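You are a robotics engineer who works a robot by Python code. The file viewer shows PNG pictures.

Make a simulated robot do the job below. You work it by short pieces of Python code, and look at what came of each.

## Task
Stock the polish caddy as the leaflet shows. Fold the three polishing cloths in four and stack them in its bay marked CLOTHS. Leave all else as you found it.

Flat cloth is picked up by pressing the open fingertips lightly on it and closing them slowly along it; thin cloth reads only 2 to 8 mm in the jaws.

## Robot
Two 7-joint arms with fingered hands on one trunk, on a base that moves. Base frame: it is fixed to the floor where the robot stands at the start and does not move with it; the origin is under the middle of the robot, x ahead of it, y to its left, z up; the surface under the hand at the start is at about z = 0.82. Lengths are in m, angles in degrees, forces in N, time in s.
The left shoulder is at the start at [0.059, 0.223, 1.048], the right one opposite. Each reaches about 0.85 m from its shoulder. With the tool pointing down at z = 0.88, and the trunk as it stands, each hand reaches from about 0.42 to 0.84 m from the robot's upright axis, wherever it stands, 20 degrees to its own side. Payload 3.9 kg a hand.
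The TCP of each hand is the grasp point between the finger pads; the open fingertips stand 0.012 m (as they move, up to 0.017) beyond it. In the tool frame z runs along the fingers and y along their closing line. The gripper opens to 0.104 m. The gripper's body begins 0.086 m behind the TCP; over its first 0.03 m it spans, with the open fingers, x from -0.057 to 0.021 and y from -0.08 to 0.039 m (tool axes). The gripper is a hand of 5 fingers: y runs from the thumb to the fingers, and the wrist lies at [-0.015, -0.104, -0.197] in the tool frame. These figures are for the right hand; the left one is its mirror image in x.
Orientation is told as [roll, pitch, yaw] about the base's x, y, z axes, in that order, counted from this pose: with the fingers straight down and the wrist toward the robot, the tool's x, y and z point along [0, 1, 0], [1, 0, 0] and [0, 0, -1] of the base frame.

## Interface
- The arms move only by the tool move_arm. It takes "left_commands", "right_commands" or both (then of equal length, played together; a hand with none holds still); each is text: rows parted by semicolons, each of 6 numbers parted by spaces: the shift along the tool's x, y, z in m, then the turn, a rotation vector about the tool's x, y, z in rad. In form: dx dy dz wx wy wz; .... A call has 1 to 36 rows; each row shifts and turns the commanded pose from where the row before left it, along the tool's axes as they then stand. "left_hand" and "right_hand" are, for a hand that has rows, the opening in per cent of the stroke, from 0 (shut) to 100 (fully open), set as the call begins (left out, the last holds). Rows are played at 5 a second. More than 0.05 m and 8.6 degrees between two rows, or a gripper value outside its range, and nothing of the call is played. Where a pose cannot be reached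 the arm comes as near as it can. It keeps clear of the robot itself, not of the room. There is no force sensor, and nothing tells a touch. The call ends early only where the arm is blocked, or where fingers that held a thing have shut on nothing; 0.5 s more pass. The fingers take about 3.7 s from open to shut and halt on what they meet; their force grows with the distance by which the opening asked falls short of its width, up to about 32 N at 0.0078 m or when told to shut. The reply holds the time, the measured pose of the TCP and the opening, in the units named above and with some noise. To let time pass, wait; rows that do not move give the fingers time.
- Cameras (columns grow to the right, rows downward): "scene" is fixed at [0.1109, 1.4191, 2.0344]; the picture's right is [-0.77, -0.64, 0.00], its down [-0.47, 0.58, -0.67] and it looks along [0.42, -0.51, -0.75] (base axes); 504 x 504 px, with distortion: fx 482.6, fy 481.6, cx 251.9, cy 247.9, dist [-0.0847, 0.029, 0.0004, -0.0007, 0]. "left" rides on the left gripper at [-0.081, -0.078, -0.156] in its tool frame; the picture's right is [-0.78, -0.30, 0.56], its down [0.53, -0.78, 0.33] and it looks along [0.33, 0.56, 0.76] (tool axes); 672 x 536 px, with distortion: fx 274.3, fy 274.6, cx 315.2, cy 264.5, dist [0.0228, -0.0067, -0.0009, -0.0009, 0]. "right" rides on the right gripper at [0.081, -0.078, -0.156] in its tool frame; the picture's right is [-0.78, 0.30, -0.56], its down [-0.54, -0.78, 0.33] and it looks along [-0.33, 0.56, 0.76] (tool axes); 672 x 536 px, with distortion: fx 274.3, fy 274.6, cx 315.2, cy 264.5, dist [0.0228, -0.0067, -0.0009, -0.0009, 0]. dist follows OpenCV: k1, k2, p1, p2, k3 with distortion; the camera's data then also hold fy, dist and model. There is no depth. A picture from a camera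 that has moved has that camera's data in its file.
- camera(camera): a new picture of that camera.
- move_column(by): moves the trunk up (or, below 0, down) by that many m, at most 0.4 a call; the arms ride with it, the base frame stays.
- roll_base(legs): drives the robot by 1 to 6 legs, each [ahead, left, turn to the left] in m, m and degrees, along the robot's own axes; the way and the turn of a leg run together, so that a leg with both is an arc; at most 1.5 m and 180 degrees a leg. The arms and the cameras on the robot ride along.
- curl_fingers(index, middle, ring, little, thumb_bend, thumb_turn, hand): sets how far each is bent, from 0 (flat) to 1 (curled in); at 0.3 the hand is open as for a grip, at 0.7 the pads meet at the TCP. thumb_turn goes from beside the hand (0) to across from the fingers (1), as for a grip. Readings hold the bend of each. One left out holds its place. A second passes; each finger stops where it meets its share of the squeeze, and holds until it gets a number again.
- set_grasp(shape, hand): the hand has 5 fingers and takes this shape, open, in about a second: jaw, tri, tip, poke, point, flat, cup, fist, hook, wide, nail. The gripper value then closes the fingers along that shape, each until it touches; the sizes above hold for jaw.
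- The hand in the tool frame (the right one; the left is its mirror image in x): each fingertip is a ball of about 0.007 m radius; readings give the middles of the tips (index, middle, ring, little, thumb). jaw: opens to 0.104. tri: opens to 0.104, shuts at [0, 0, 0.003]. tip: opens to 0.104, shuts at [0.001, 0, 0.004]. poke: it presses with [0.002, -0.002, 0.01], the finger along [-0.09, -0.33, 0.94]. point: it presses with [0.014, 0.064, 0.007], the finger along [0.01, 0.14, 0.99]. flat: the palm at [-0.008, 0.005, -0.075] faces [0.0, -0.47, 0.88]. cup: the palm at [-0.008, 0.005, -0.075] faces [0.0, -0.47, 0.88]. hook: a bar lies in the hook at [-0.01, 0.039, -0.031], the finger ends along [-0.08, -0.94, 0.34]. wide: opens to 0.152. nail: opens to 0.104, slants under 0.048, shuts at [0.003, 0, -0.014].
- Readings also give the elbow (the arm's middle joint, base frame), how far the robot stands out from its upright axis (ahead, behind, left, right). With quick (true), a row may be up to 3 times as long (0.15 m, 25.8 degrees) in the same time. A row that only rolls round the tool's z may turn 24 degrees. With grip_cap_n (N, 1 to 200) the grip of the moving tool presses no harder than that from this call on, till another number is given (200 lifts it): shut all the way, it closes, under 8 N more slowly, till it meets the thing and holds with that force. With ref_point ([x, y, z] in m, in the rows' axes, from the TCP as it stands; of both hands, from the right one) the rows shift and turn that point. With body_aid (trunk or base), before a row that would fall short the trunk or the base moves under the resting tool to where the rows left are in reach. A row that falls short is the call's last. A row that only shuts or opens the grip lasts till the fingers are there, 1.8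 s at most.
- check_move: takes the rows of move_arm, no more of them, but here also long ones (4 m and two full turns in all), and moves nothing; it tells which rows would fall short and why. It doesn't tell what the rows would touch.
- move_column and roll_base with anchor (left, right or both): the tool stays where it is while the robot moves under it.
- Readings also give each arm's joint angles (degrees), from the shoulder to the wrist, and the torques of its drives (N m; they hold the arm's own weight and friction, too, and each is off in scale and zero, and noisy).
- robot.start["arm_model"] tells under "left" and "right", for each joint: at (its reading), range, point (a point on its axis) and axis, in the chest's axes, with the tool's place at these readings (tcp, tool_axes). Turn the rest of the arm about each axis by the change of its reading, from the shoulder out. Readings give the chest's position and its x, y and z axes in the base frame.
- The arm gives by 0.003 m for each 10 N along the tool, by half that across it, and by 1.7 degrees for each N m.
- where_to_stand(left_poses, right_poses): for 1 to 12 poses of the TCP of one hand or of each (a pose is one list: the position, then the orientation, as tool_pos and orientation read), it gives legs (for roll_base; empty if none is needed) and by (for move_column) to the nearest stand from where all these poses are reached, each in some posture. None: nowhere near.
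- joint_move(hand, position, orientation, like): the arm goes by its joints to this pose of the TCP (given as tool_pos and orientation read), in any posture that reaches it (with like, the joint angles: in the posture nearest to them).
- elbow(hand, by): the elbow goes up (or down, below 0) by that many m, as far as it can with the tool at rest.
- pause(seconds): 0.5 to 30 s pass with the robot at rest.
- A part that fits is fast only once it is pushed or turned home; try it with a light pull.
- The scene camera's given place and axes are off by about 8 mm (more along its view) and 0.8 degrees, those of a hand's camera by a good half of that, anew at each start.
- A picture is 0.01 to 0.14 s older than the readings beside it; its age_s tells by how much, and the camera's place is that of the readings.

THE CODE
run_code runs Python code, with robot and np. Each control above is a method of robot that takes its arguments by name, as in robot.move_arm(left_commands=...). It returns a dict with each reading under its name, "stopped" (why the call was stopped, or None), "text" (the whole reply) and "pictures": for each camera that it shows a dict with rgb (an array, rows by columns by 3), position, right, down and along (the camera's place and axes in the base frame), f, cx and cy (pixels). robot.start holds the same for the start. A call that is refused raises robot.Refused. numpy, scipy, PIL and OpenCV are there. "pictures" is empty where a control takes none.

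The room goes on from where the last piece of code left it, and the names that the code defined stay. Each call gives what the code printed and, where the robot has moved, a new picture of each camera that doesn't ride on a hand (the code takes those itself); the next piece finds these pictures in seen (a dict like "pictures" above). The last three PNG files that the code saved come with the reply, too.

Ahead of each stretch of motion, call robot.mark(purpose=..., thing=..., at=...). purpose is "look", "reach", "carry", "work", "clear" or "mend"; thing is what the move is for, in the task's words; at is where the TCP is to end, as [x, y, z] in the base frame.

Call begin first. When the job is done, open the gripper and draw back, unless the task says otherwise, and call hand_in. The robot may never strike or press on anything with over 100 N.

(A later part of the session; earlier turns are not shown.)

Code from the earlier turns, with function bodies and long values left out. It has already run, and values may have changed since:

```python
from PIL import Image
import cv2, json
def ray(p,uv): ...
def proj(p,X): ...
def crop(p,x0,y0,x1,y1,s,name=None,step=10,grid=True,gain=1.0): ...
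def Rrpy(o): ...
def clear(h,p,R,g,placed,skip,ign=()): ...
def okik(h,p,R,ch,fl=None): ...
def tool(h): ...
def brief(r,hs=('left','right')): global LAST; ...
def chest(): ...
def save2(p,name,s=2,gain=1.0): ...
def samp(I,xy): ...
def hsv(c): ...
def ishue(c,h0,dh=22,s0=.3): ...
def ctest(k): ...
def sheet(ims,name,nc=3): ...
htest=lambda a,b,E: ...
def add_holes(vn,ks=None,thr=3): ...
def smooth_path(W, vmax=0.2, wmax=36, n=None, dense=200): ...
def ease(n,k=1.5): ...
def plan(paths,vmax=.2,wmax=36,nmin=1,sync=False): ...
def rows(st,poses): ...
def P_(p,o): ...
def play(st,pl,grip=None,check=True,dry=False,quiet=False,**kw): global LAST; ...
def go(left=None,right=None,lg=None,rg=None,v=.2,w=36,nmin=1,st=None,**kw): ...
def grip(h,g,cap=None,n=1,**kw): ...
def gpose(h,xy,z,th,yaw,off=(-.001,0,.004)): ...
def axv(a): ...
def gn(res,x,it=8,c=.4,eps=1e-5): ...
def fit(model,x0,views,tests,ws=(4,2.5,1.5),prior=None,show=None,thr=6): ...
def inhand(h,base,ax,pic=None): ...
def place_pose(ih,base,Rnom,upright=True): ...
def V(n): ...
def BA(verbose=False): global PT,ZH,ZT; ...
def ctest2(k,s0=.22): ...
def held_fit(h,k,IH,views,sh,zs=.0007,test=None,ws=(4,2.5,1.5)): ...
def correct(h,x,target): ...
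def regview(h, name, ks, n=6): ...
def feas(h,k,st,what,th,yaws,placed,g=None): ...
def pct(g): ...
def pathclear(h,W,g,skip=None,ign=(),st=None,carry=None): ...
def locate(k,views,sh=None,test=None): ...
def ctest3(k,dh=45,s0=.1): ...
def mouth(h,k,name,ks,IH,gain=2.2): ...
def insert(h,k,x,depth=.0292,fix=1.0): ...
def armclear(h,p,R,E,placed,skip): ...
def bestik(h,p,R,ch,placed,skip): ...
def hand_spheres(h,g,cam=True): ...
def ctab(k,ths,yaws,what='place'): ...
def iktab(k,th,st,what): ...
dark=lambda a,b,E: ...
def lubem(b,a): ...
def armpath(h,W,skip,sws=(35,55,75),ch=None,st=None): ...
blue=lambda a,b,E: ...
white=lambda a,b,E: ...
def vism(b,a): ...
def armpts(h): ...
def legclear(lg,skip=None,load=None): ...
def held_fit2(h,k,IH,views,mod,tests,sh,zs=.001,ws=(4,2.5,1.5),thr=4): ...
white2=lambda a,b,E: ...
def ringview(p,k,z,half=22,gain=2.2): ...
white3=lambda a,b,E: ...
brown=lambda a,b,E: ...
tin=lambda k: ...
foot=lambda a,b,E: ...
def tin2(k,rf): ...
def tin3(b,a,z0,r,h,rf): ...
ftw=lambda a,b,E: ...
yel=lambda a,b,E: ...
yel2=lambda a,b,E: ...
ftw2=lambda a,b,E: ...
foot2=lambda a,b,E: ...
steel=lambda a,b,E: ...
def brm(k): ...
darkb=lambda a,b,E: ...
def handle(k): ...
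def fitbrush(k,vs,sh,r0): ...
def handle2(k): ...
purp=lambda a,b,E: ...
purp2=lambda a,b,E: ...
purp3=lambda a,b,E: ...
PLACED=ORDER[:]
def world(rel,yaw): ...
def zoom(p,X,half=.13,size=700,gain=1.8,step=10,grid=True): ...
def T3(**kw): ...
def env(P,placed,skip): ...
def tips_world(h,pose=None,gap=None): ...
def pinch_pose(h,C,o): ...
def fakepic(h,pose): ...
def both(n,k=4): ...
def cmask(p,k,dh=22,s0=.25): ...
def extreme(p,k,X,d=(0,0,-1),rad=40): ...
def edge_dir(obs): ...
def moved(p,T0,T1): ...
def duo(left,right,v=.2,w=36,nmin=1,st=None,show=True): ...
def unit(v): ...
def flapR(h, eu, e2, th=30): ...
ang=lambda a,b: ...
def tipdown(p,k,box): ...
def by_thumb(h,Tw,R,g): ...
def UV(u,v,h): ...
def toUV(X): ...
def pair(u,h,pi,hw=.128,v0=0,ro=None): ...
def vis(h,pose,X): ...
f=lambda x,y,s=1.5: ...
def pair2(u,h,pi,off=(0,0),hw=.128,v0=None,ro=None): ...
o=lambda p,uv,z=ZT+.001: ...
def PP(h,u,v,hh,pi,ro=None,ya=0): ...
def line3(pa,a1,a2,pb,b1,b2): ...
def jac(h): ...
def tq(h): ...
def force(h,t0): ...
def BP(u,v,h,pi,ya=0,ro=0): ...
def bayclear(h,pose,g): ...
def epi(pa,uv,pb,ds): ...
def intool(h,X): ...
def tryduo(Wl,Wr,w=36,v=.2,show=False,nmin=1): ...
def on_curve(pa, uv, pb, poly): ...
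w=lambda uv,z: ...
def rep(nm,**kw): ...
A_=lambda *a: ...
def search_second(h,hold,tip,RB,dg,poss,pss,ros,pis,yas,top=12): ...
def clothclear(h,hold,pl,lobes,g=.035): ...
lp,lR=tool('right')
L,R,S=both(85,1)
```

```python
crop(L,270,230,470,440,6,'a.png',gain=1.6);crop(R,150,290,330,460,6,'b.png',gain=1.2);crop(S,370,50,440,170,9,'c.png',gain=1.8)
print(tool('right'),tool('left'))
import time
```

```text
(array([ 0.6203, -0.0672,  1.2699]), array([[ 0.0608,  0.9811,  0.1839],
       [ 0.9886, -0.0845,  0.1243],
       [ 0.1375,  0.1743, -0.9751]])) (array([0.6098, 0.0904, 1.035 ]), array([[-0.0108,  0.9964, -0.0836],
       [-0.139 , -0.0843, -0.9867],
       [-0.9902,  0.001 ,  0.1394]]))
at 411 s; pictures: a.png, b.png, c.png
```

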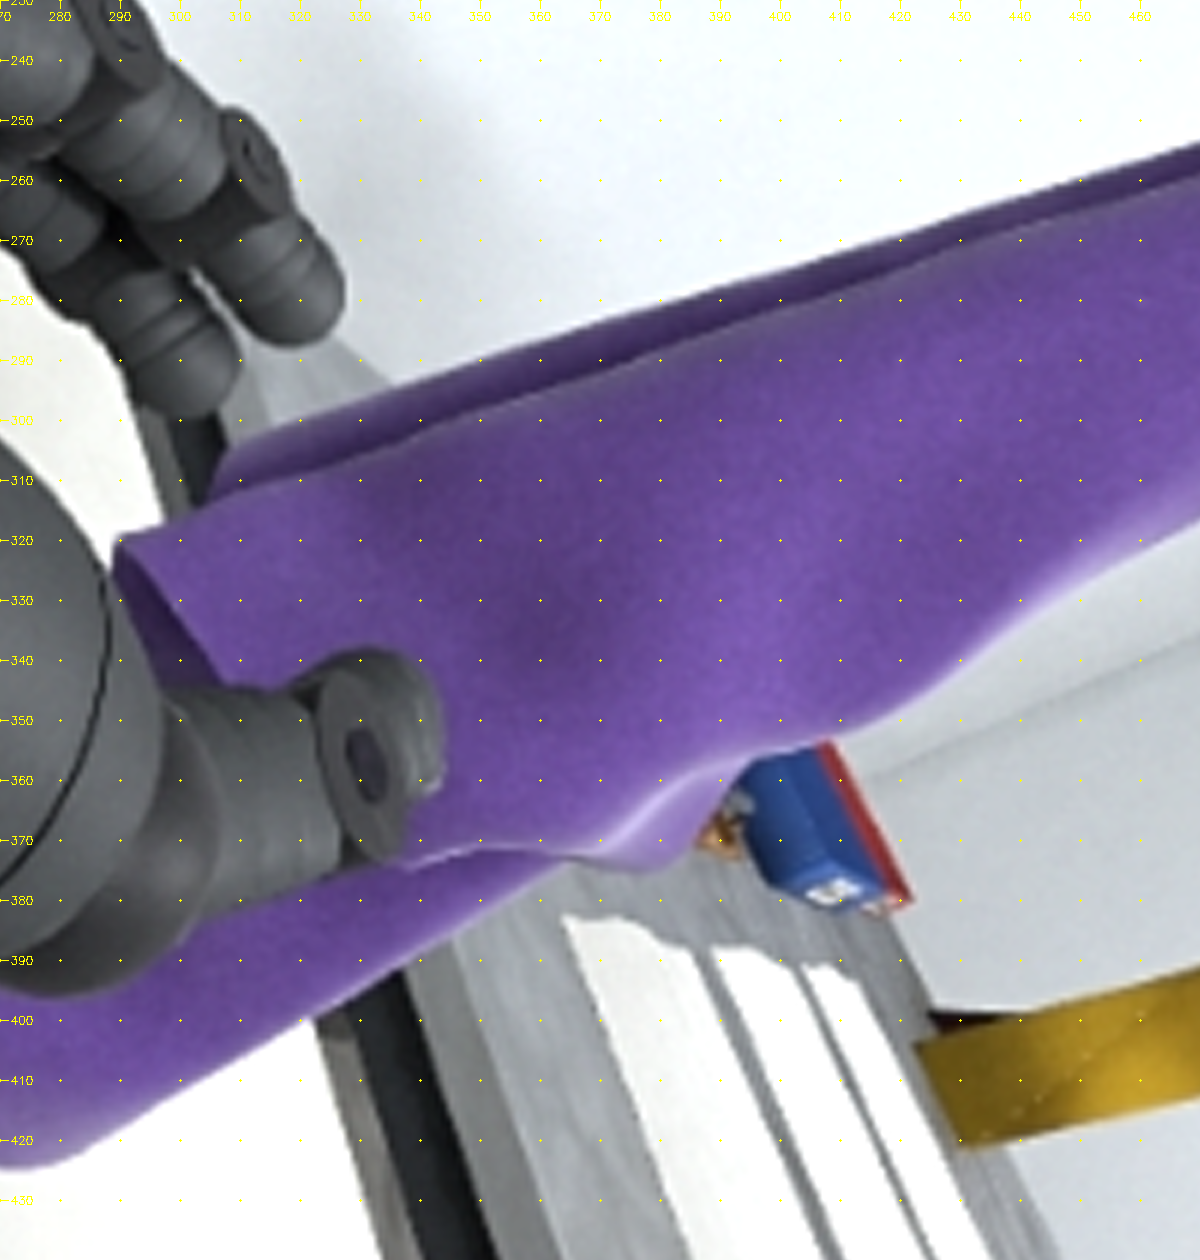

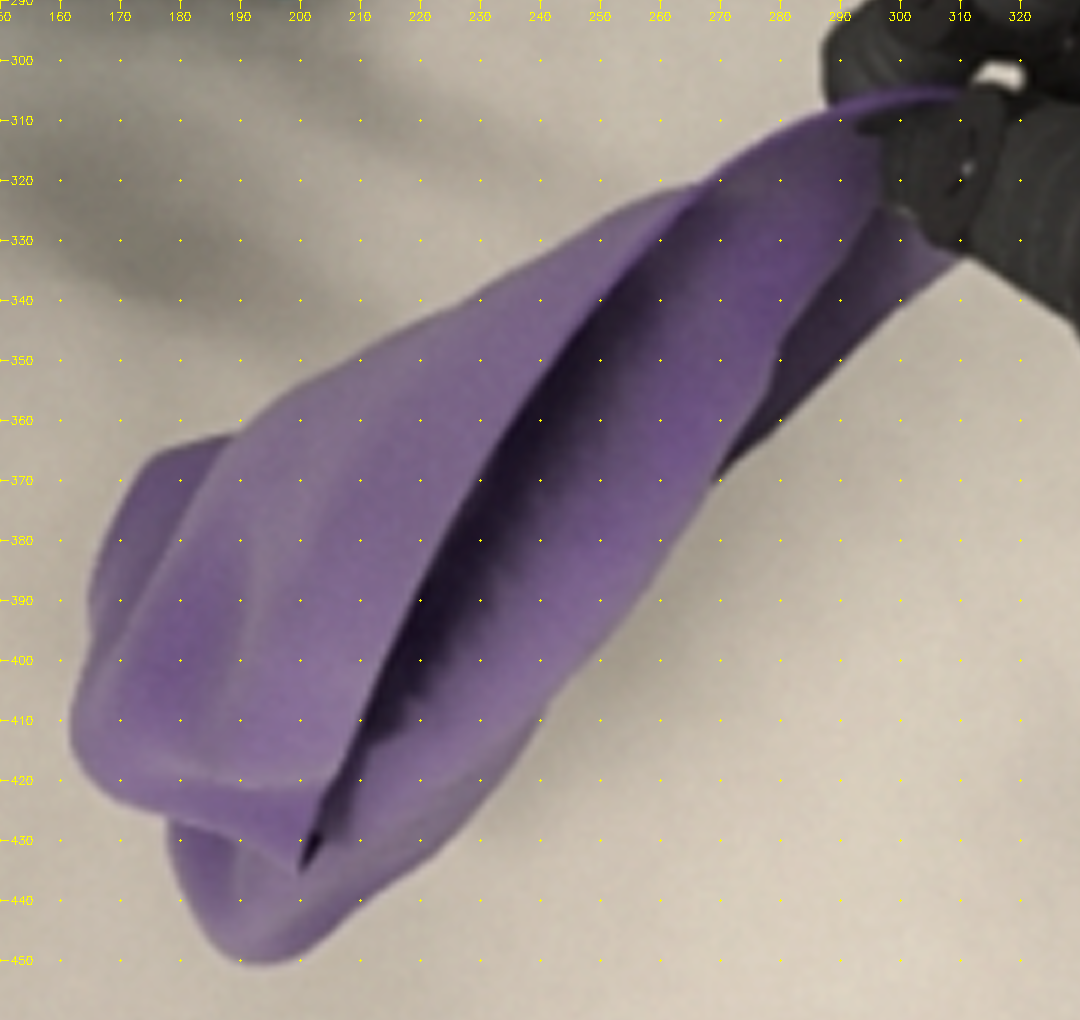

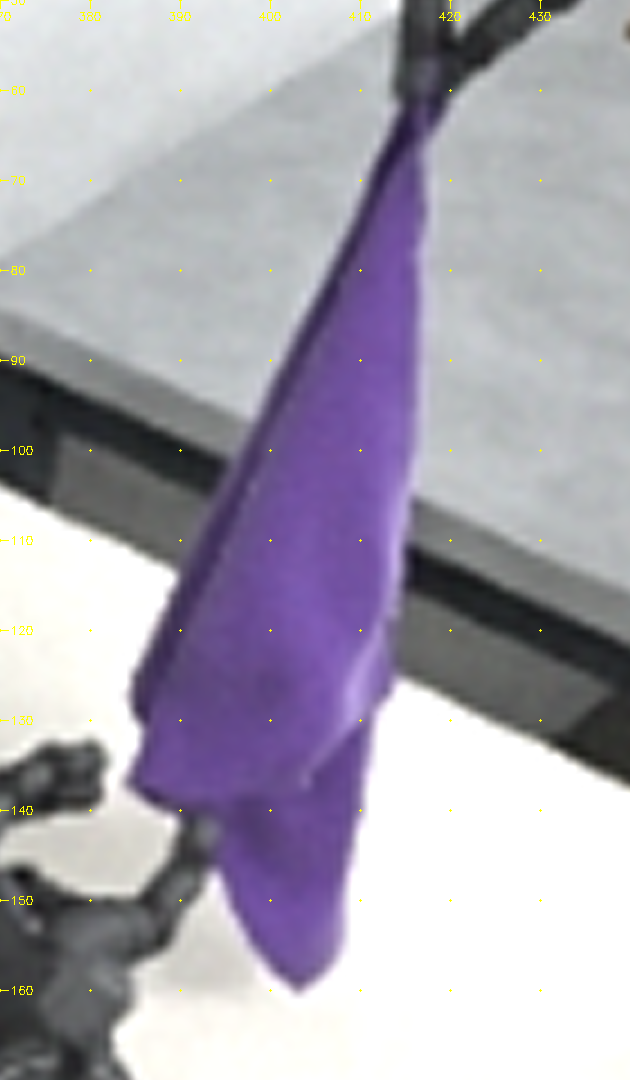

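```python
ch=chest();print(ch)
t0=time.time()
for pos in [(0.62,-0.07,1.27),(0.62,-0.15,1.25),(0.60,-0.22,1.25),(0.68,-0.15,1.25),(0.56,-0.15,1.25),(0.66,-0.25,1.25)]:
    print(pos)
    for ro in (8,22,35):
        print('  ro',ro,[[round(okik('right',np.array(pos),Rrpy([ro,pi,ya]),ch,0)) for ya in(-25,-40,-55,-70,-85)] for pi in(-25,-10,5)])
print(time.time()-t0)
for pos in [(0.62,-0.02,1.02),(0.62,-0.1,1.0),(0.68,-0.1,1.0),(0.66,-0.2,1.0),(0.56,-0.1,1.0)]:
    print(pos)
    for ro in (-75,-90,-105):
        print('  ro',ro,[[round(okik('left',np.array(pos),Rrpy([ro,pi,ya]),ch,0)) for ya in(30,45,60,75,90,105)] for pi in(-20,0,20)])
```

```text
(array([ 0.0895, -0.0457,  1.1781]), array([[ 0.9955,  0.0872,  0.0377],
       [-0.0872,  0.9962, -0.0019],
       [-0.0377, -0.0014,  0.9993]]))
(0.62, -0.07, 1.27)
  ro 8 [[3, -8, -12, -15, -99], [6, -4, -12, -15, -15], [8, 1, -6, -12, -15]]
  ro 22 [[14, -1, -9, -12, -16], [17, 4, -7, -15, -17], [19, 10, 0, -8, -15]]
  ro 35 [[26, 8, -4, -8, -12], [29, 13, -1, -12, -17], [30, 18, 6, -5, -14]]
(0.62, -0.15, 1.25)
  ro 8 [[7, -4, -8, -10, -13], [11, -1, -11, -16, -16], [12, 4, -4, -11, -17]]
  ro 22 [[21, 3, -5, -8, -11], [24, 9, -4, -12, -15], [25, 14, 4, -6, -14]]
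  ro 35 [[27, 14, -1, -6, -10], [30, 19, 3, -7, -9], [30, 25, 11, -1, -12]]
(0.6, -0.22, 1.25)
  ro 8 [[11, -4, -5, -7, -12], [14, 1, -9, -11, -11], [14, 5, -3, -11, -17]]
  ro 22 [[26, 8, -3, -3, -6], [29, 13, -1, -11, -13], [28, 18, 6, -4, -13]]
  ro 35 [[22, 20, 0, 1, -2], [30, 25, 7, -8, -11], [30, 30, 15, 2, -9]]
(0.68, -0.15, 1.25)
  ro 8 [[17, 4, -5, -8, -99], [18, 7, -1, -7, -99], [17, 10, 3, -3, -6]]
  ro 22 [[29, 13, 0, -5, -9], [30, 17, 5, -4, -7], [29, 20, 10, 2, -5]]
  ro 35 [[30, 24, 7, -1, -5], [30, 27, 12, 0, -5], [30, 30, 18, 6, -3]]
(0.56, -0.15, 1.25)
  ro 8 [[-2, -8, -11, -13, -16], [3, -9, -19, -21, -21], [7, -2, -10, -18, -23]]
  ro 22 [[11, -7, -9, -12, -13], [17, 1, -12, -18, -20], [20, 9, -3, -12, -19]]
  ro 35 [[16, 4, -5, -10, -12], [25, 11, -6, -13, -13], [30, 19, 4, -9, -19]]
(0.66, -0.25, 1.25)
  ro 8 [[23, 7, 1, -1, -6], [23, 11, 0, -4, -5], [20, 12, 4, -3, -9]]
  ro 22 [[30, 19, 4, 2, -1], [30, 23, 9, -3, -6], [30, 24, 14, 4, -5]]
  ro 35 [[30, 30, 13, 7, 4], [30, 30, 18, 3, -5], [30, 30, 24, 11, -1]]
0.31717777252197266
(0.62, -0.02, 1.02)
  ro -75 [[20, 20, 23, 6, -8, -5], [17, 17, 18, 1, -12, -10], [18, 16, 11, 0, -12, -12]]
  ro -90 [[1, 4, 9, 2, 1, -11], [19, 4, 9, 9, -5, -16], [18, 16, 10, -4, -9, -7]]
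  ro -105 [[24, 9, 0, 0, -5, -4], [26, 18, 6, -1, -4, -12], [22, 23, 12, 2, -6, -5]]
(0.62, -0.1, 1.0)
  ro -75 [[28, 30, 19, 3, -8, -4], [25, 25, 15, 0, 0, -4], [24, 15, 13, -1, -2, -3]]
  ro -90 [[-1, 3, 7, 12, -1, -1], [7, 6, 5, 4, -6, -3], [15, 19, 7, -4, -8, -7]]
  ro -105 [[20, 8, 1, -3, 5, 4], [25, 19, 5, -1, -5, -5], [30, 19, 9, 5, -6, -5]]
(0.68, -0.1, 1.0)
  ro -75 [[30, 30, 28, 13, 9, -2], [30, 25, 19, 10, 8, -1], [30, 17, 9, 13, 4, -4]]
  ro -90 [[5, -1, 12, 14, 12, 1], [10, 7, 7, 2, 4, -5], [14, 18, 18, 7, 2, 0]]
  ro -105 [[28, 14, 6, 1, -1, -3], [30, 22, 14, 7, 0, -1], [30, 30, 19, 11, 7, -3]]
(0.66, -0.2, 1.0)
  ro -75 [[30, 27, 17, 7, -6, -99], [29, 21, 15, 8, -3, -99], [24, 11, 13, 9, 2, -13]]
  ro -90 [[5, 9, 10, 9, -4, -99], [8, 7, 8, 3, -5, -99], [16, 19, 16, 7, -2, -99]]
  ro -105 [[22, 11, 5, 2, -4, -99], [27, 21, 12, 6, -11, -99], [30, 25, 16, 5, -13, -99]]
(0.56, -0.1, 1.0)
  ro -75 [[18, 16, -3, -6, -17, -15], [15, 18, 5, -9, -20, -18], [14, 12, 4, -9, -19, -18]]
  ro -90 [[0, 6, 5, -10, -10, -20], [5, 5, -6, -3, -15, -13], [16, 13, 0, -6, -17, -15]]
  ro -105 [[13, 3, -4, -4, -16, -14], [21, 9, 1, -11, -11, -20], [22, 16, -2, -4, -15, -14]]
at 411 s; pictures: none, as the robot has not moved
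```

```python
lobes=[np.array(x) for x in [(0.571,-0.062,1.025),(0.589,-0.014,0.996),(0.657,-0.02,0.969),(0.674,-0.047,0.983),(0.578,-0.071,0.865)]]
Wr=[((0.695,-0.15,1.26),[20,-3,-48])]
Wl=[((0.555,0.02,1.025),[-84,0,25]),((0.575,-0.105,1.01),[-76,-5,60])]
st,pl=duo(Wl,Wr,w=30,v=.12)
clothclear('left','right',pl,lobes)
x=tryduo(Wl,Wr,w=30,v=.12)
pose=pl['left'][-1];print(vis('left',pose,np.array([.664,-.11,1.015])))
print([round(clear('left',*q,.034,PLACED,None)[0],3) for q in pl['left']])
```

```text
dist [283, 284, 285, 287, 289, 289, 289, 289, 288, 286, 285, 283, 282, 281]
clear 250 rows 14
{'left': [30, 30, 26, 19, 14, 10, 7, 6, 7, 9, 14, 15, 10, 8], 'right': [22, 21, 20, 19, 19, 18, 17, 16, 16, 15, 14, 14, 13, 13]}
cloth [98, 92, 87, 87, 88, 91, 93, 94, 91, 86, 79, 73, 68, 67]
ok rows 14 dist 0.281 0.289
([364, 281], 'hand')
[np.float64(0.083), np.float64(0.089), np.float64(0.096), np.float64(0.107), np.float64(0.123), np.float64(0.143), np.float64(0.153), np.float64(0.153), np.float64(0.152), np.float64(0.151), np.float64(0.149), np.float64(0.148), np.float64(0.147), np.float64(0.146)]
at 411 s; pictures: scene
```

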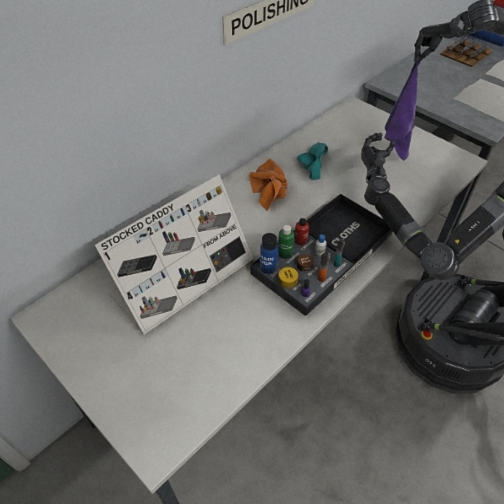

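```python
robot.mark(purpose='reach',thing='second corner of the purple polishing cloth',at=[0.575,-0.105,1.01])
play(*x);brief(robot.pause(seconds=3))
L,R,S=both(86,3);lp=tool('right')[0]
save2(L,'a.png',2,1.3);save2(R,'b.png',2);crop(S,380,30,470,170,8,'c.png',gain=1.6)
```

```text
t 414.9 stopped: None base [0.105, -0.0507, -5.0] chest [0.0896, -0.0476, 1.1791]
  left [ 0.5755 -0.1043  1.0097] [-76.   -5.   59.9] gap 0.0337 q [37.2, 7.3, -69.9, 115.8, 133.1, 101.7, -37.8] el [0.342, 0.177, 0.914]
  right [ 0.6952 -0.1523  1.2604] [ 19.8  -3.1 -48.1] gap 0.0 q [117.1, 12.3, -80.4, 70.0, 64.2, -101.2, 99.5] el [0.395, -0.349, 1.319]
  NOTE ["left joints allow a turn about the tool's z of: [220.0, -50.0]", "right joints allow a turn about the tool's z of: [50.0, -150.0]"]
t 418.6 stopped: None base [0.105, -0.0507, -5.0] chest [0.0895, -0.0476, 1.1791]
  left [ 0.5755 -0.1043  1.0097] [-76.   -5.   59.9] gap 0.0337 q [37.1, 7.3, -69.9, 115.8, 133.1, 101.7, -37.8] el [0.342, 0.177, 0.914]
  right [ 0.6952 -0.1524  1.2604] [ 19.8  -3.1 -48.1] gap 0.0 q [117.1, 12.3, -80.4, 70.0, 64.2, -101.2, 99.5] el [0.395, -0.349, 1.319]
at 421 s; pictures: scene, a.png, b.png, c.png
```

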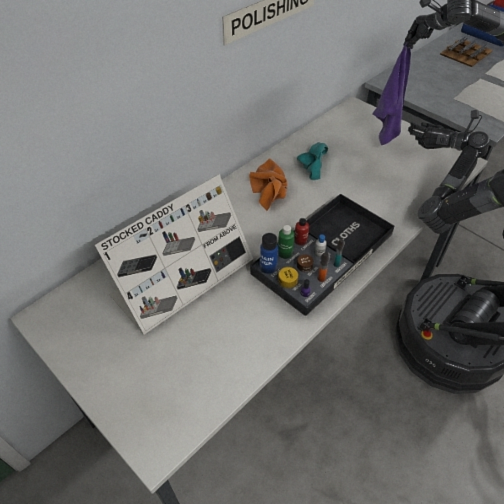

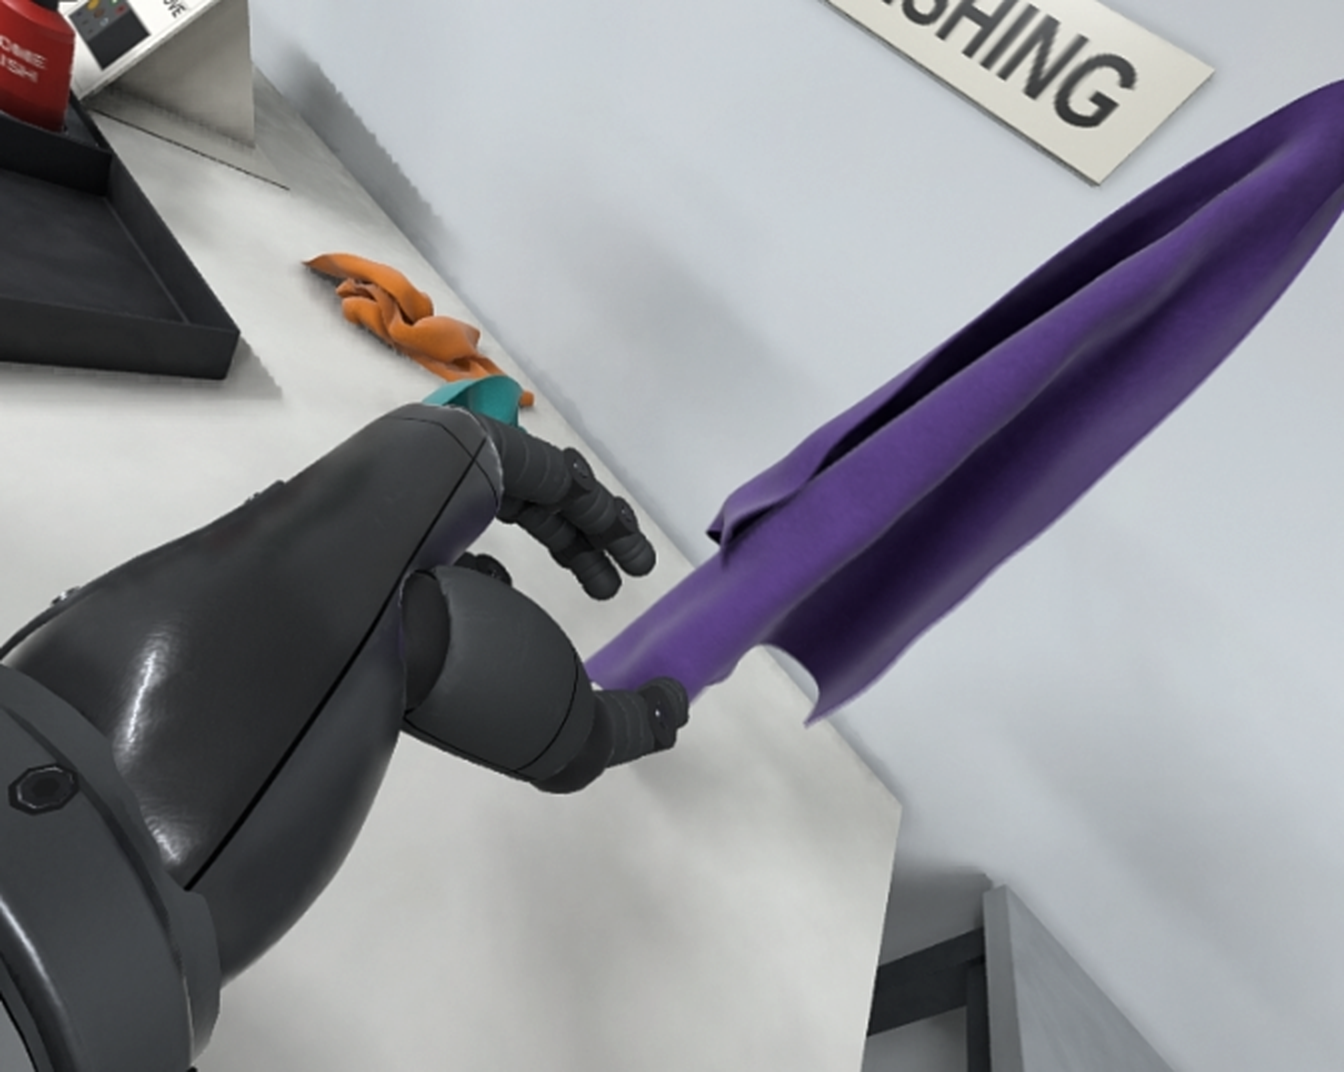

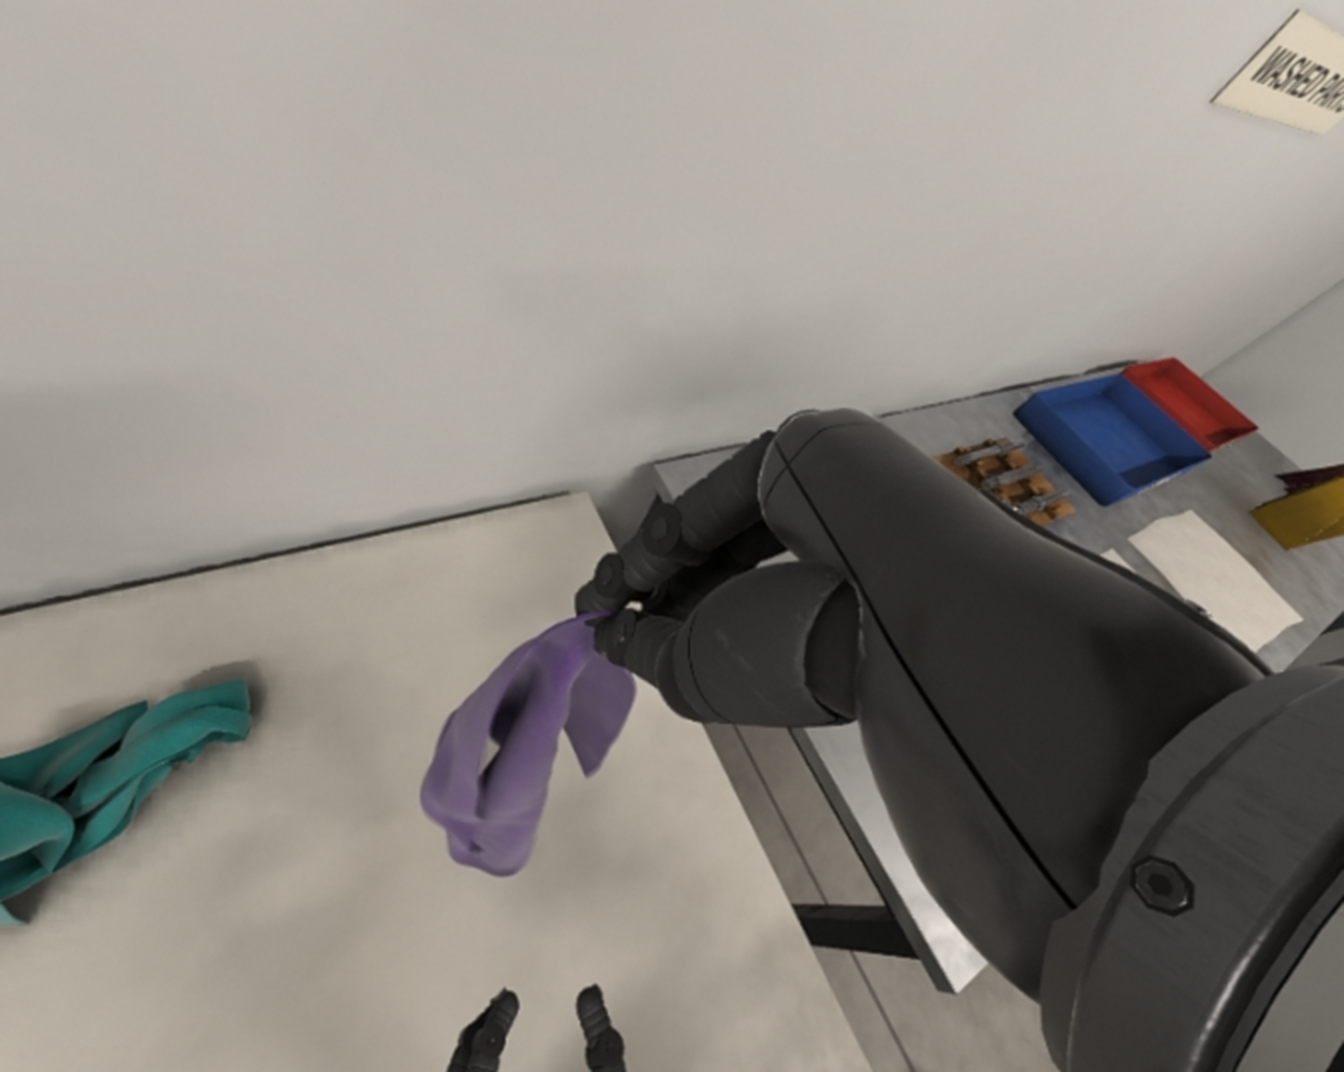

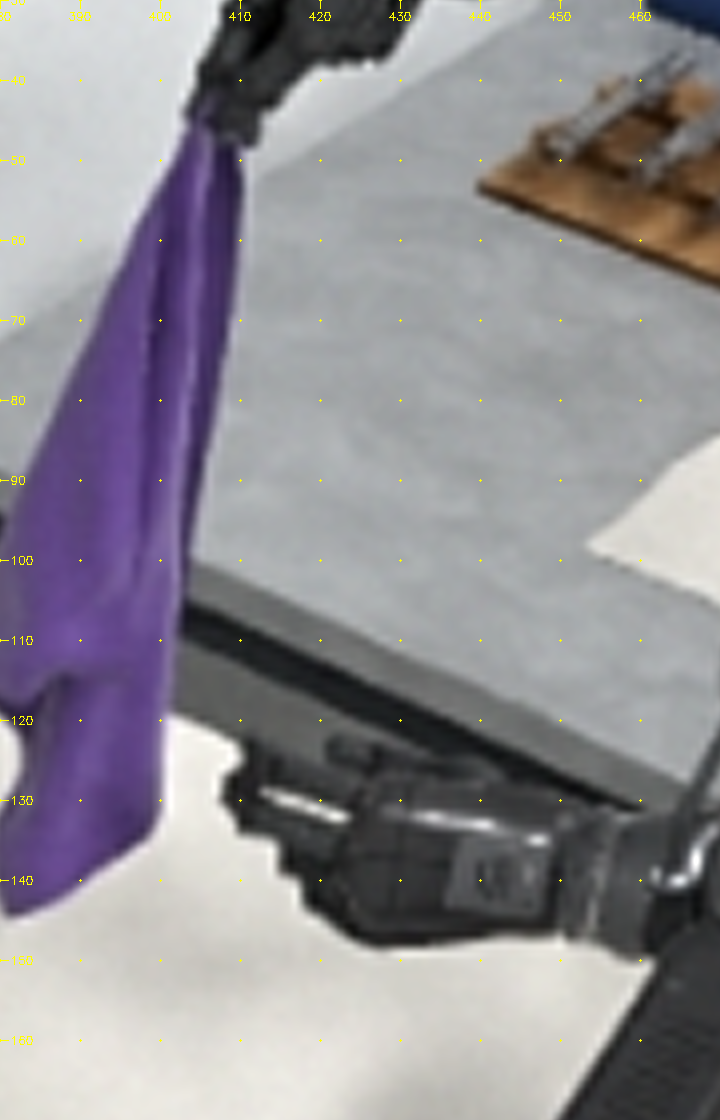

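```python
crop(L,330,180,470,380,7,'a.png',gain=1.7);crop(R,200,295,330,450,8,'b.png',gain=1.3);crop(S,365,80,415,150,14,'c.png',gain=1.7)
X2=rep('other',L86=(403.5,362.5),R86=(294.5,388))
X1=rep('want',L86=(362.5,281),R86=(238,428))
```

```text
other [ 0.6725 -0.1928  0.9831] err 1.8 rel [-0.023 -0.04  -0.277] d 0.281
want [ 0.665  -0.1052  1.0135] err 2.7 rel [-0.03   0.047 -0.247] d 0.253
at 421 s; pictures: a.png, b.png, c.png
```

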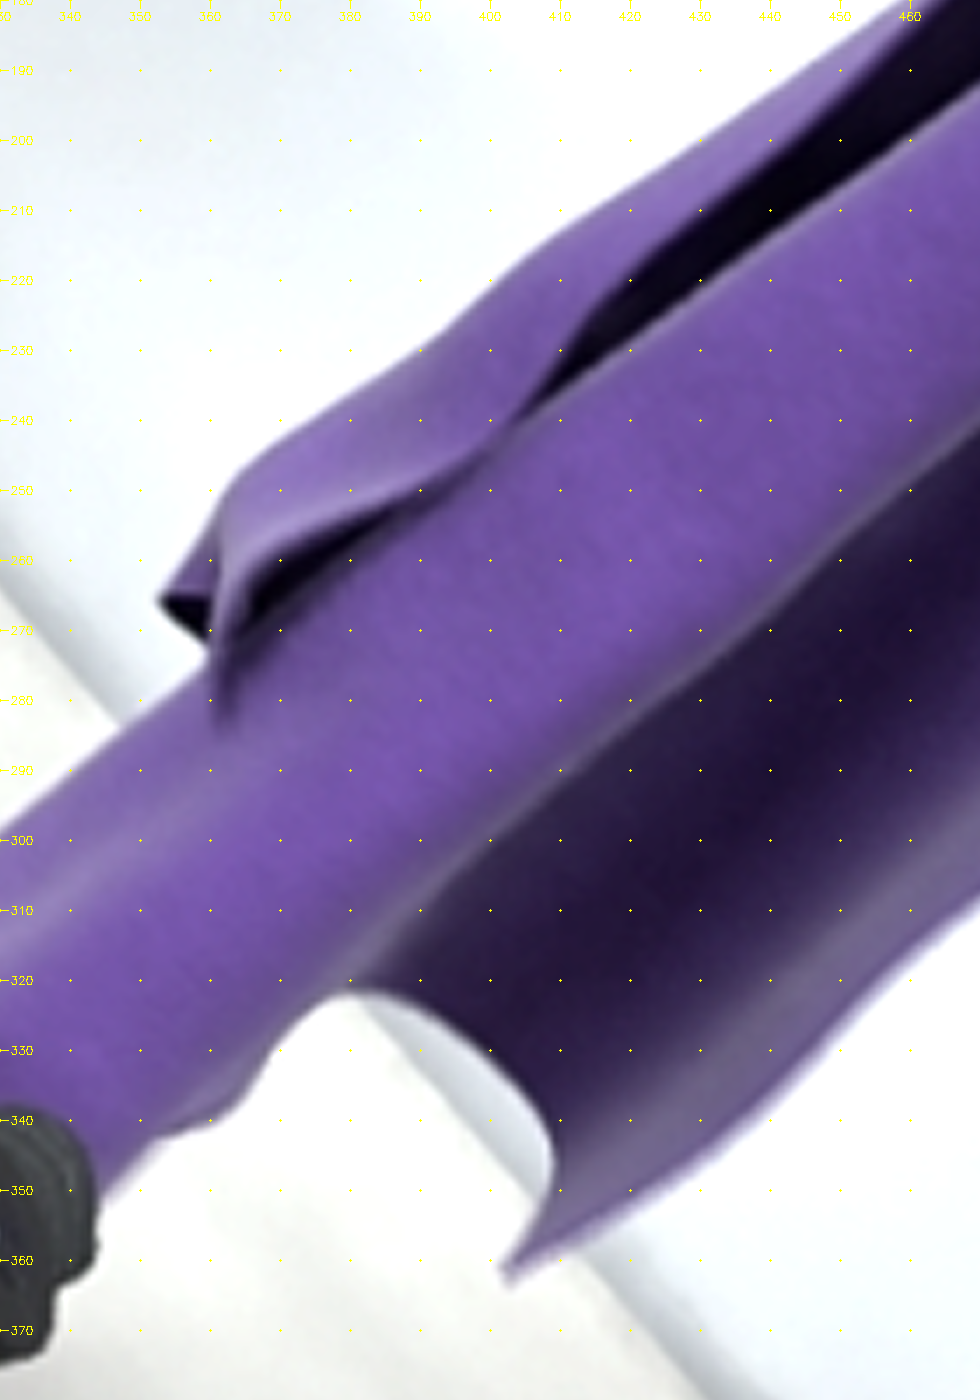

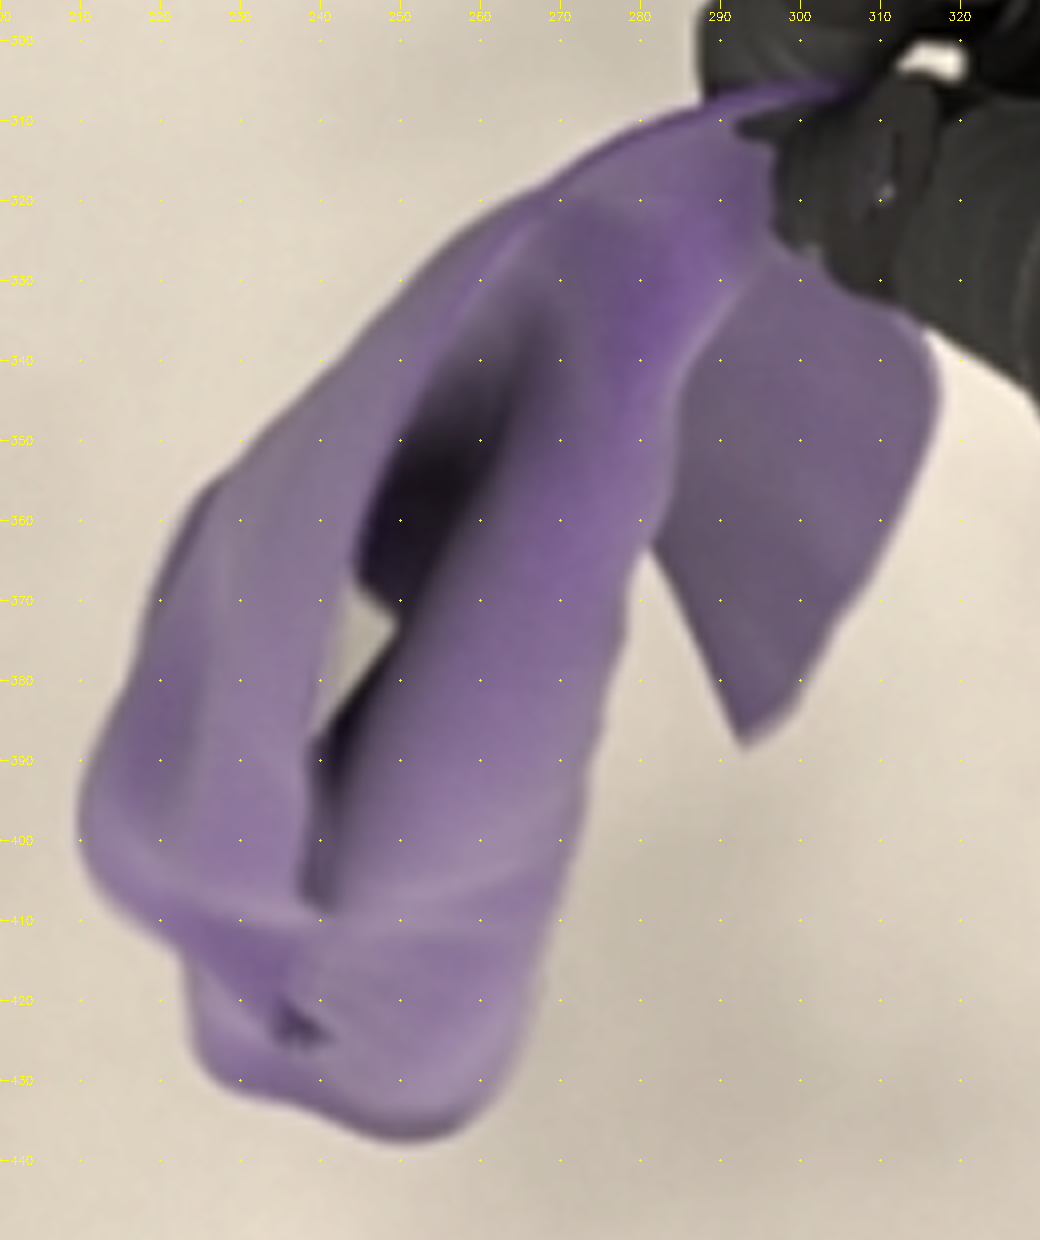

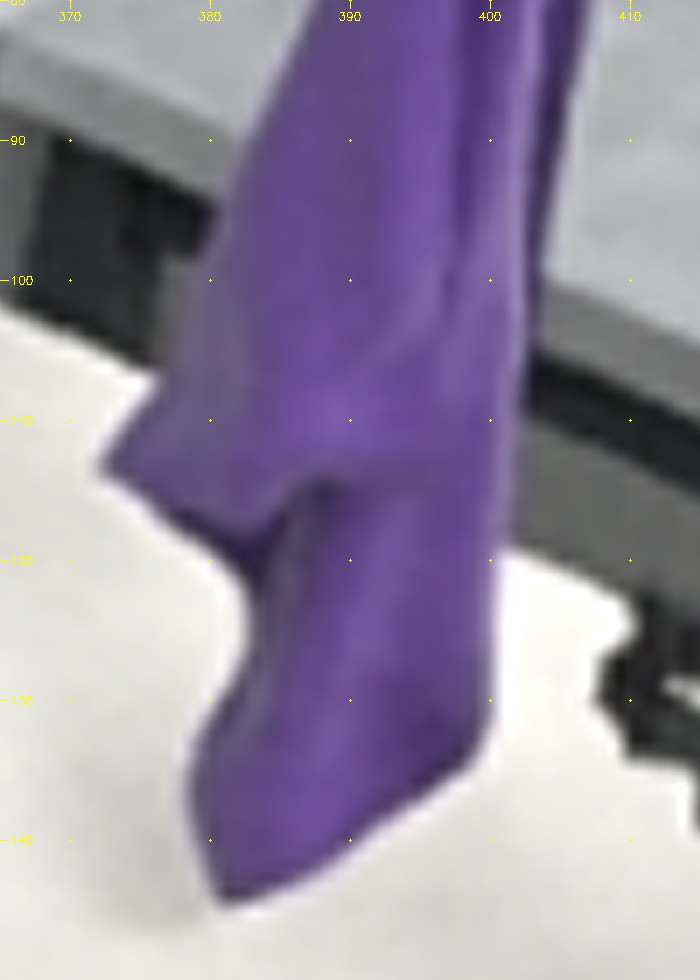

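```python
Redge=[(300,307),(280,313),(268,320),(255,338),(247,355),(244,368),(240,385),(238,400),(238,408),(240,412),(238,420),(239,427)]
E=[]
for uv in [(520,137),(490,158),(460,183),(440,199),(420,217),(410,230),(400,243),(390,249),(378,254),(367,262),(363,272),(362,282)]:
    r=on_curve(L,np.array(uv,float),R,np.array(Redge,float));print(uv,r);E.append(r)
print(L['position'],R['position'])
for uv in [(440,205),(420,222),(372,262),(362,282)]: print(uv,ray(L,np.array(uv,float)))
crop(L,400,40,672,260,6,'a.png',gain=2.2)
```

```text
(520, 137) (array([ 0.6975, -0.1111,  1.1763]), np.float64(0.16067328351597251))
(490, 158) (array([ 0.6914, -0.1071,  1.1534]), np.float64(0.1730313407976513))
(460, 183) (array([ 0.6866, -0.105 ,  1.1271]), np.float64(0.15787636279616035))
(440, 199) (array([ 0.6812, -0.1033,  1.1088]), np.float64(0.06743498779887183))
(420, 217) (array([ 0.6733, -0.1028,  1.0887]), np.float64(0.15616435487675695))
(410, 230) (array([ 0.6755, -0.1047,  1.0752]), np.float64(0.15261385926633184))
(400, 243) (array([ 0.6828, -0.1066,  1.0595]), np.float64(0.07774536191225888))
(390, 249) (array([ 0.6741, -0.1045,  1.0513]), np.float64(0.10798919692248063))
(378, 254) (array([ 0.6643, -0.1008,  1.043 ]), np.float64(0.62392543986978))
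(367, 262) (array([ 0.6652, -0.0988,  1.0301]), np.float64(3.1623006673001917))
(363, 272) (array([ 0.6651, -0.1028,  1.0204]), np.float64(0.034108802854162505))
(362, 282) (array([ 0.6768, -0.1085,  1.0077]), np.float64(0.1298581972468945))
[ 0.4226 -0.1159  1.1161] [ 0.6546 -0.0759  1.424 ]
(440, 205) [[ 0.9985  0.0347 -0.0413]]
(420, 222) [[ 0.992   0.0397 -0.1198]]
(372, 262) [[ 0.9452  0.0539 -0.3219]]
(362, 282) [[ 0.9195  0.0266 -0.3922]]
at 421 s; pictures: a.png
```

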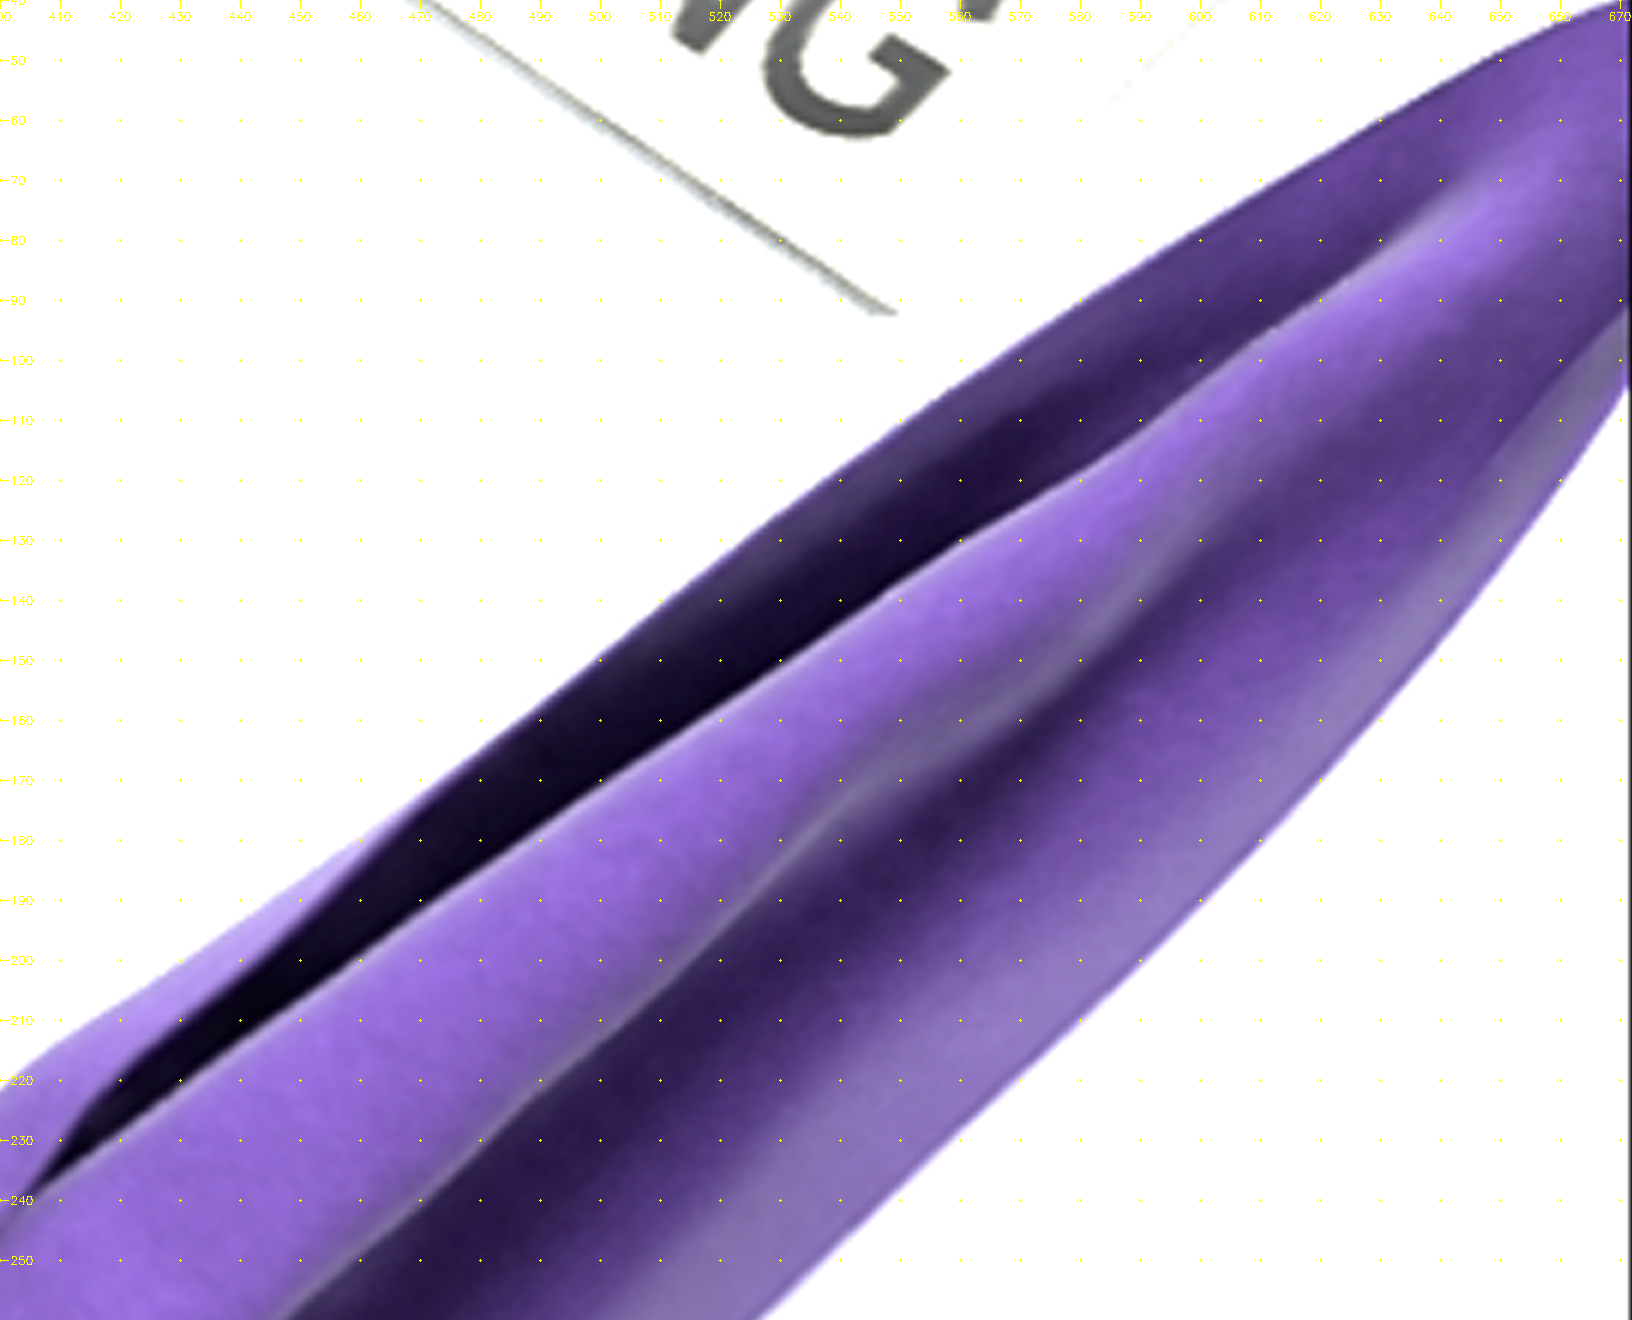

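```python
tw=tips_world('left');print(tw,proj(R,tw),proj(L,tw))
im=crop(R,210,440,330,535,8,None,gain=2)
for uv in proj(R,tw): cv2.circle(im,(int((uv[0]-210)*8),int((uv[1]-440)*8)),int(8*274*.007/0.40),(0,255,0),1)
Image.fromarray(im).save('a.png')
ch=chest()
for Tw in [(0.645,-0.114,1.105),(0.70,-0.112,1.10),(0.682,-0.10,1.03)]:
    print(Tw)
    for ro in(-65,-72,-80):
        print('  ',ro,[[round(okik('left',by_thumb('left',np.array(Tw),Rrpy([ro,pi,ya]),.034),Rrpy([ro,pi,ya]),ch,0)) for ya in(55,65,75,85)] for pi in(-20,-10,0,10)])
print(hand_spheres('left',.034).round(3))
```

```text
[[ 0.5928 -0.0861  1.0192]
 [ 0.5901 -0.0829  1.0038]
 [ 0.5659 -0.1267  1.0072]] [[249.756  502.381 ]
 [246.8602 505.0252]
 [290.7873 501.3234]] [[315.3524 278.2967]
 [298.4879 289.4047]
 [327.9893 348.1379]]
(0.645, -0.114, 1.105)
   -65 [[22, 16, 9, 2], [19, 12, 5, -1], [15, 8, 2, -2], [12, 6, 3, -1]]
   -72 [[25, 20, 14, 7], [24, 18, 10, 3], [22, 14, 7, 0], [18, 11, 4, 0]]
   -80 [[28, 17, 17, 12], [24, 22, 16, 8], [21, 20, 12, 5], [25, 17, 9, 2]]
(0.7, -0.112, 1.1)
   -65 [[24, 18, 13, 8], [22, 18, 12, 6], [23, 16, 10, 4], [21, 14, 8, 2]]
   -72 [[30, 20, 15, 10], [27, 20, 15, 10], [25, 20, 14, 8], [25, 19, 12, 6]]
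   -80 [[30, 25, 17, 12], [30, 22, 17, 12], [26, 21, 17, 11], [26, 21, 17, 10]]
(0.682, -0.1, 1.03)
   -65 [[26, 15, 17, 8], [24, 23, 14, 6], [28, 20, 12, 5], [27, 19, 11, 5]]
   -72 [[30, 20, 10, 13], [30, 18, 19, 10], [28, 17, 17, 9], [22, 24, 15, 8]]
   -80 [[29, 26, 15, 16], [25, 23, 13, 15], [20, 17, 11, 13], [14, 10, 7, 11]]
[[-0.012  0.022 -0.066  0.013]
 [-0.011  0.032 -0.055  0.012]
 [-0.01   0.043 -0.044  0.012]
 [-0.009  0.053 -0.033  0.011]
 [-0.009  0.053 -0.033  0.011]
 [-0.008  0.046 -0.024  0.01 ]
 [-0.008  0.038 -0.015  0.01 ]
 [-0.007  0.031 -0.005  0.009]
 [-0.006  0.024  0.004  0.008]
 [ 0.008  0.022 -0.066  0.013]
 [ 0.008  0.032 -0.055  0.012]
 [ 0.009  0.043 -0.044  0.012]
 [ 0.01   0.053 -0.033  0.011]
 [ 0.01   0.053 -0.033  0.011]
 [ 0.01   0.046 -0.024  0.01 ]
 [ 0.01   0.038 -0.015  0.01 ]
 [ 0.011  0.031 -0.005  0.009]
 [ 0.011  0.024  0.004  0.008]
 [ 0.003 -0.04  -0.09   0.022]
 [ 0.002 -0.04  -0.077  0.019]
 [ 0.001 -0.04  -0.063  0.017]
 [-0.    -0.04  -0.05   0.014]
 [-0.    -0.04  -0.05   0.014]
 [-0.    -0.036 -0.039  0.013]
 [-0.    -0.033 -0.029  0.012]
 [-0.    -0.03  -0.018  0.01 ]
 [-0.    -0.027 -0.008  0.009]
 [-0.    -0.024  0.003  0.008]
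 [-0.002  0.015 -0.08   0.02 ]
 [-0.001 -0.001 -0.09   0.02 ]
 [-0.    -0.018 -0.1    0.021]
 [ 0.001 -0.034 -0.11   0.022]
 [ 0.001 -0.05  -0.12   0.022]
 [ 0.02   0.015 -0.08   0.02 ]
 [ 0.02  -0.001 -0.09   0.02 ]
 [ 0.02  -0.018 -0.1    0.021]
 [ 0.019 -0.034 -0.11   0.022]
 [ 0.019 -0.05  -0.12   0.022]
 [ 0.038  0.015 -0.08   0.02 ]
 [ 0.037 -0.001 -0.09   0.02 ]
 [ 0.036 -0.018 -0.1    0.021]
 [ 0.035 -0.034 -0.11   0.022]
 [ 0.033 -0.05  -0.12   0.022]
 [ 0.015 -0.065 -0.14   0.04 ]
 [ 0.015 -0.078 -0.159  0.043]
 [ 0.015 -0.091 -0.178  0.045]
 [ 0.015 -0.104 -0.197  0.048]
 [-0.085 -0.085 -0.166  0.028]
 [-0.058 -0.085 -0.166  0.024]
 [-0.03  -0.085 -0.166  0.02 ]
 [ 0.026  0.022 -0.066  0.013]
 [ 0.026  0.022 -0.045  0.012]
 [ 0.026  0.018 -0.024  0.011]
 [ 0.026  0.003 -0.03   0.01 ]
 [ 0.024 -0.007 -0.055  0.009]
 [ 0.041  0.022 -0.066  0.013]
 [ 0.041  0.022 -0.053  0.012]
 [ 0.041  0.018 -0.032  0.011]
 [ 0.041  0.003 -0.038  0.01 ]
 [ 0.039 -0.007 -0.063  0.009]]
at 421 s; pictures: a.png
```

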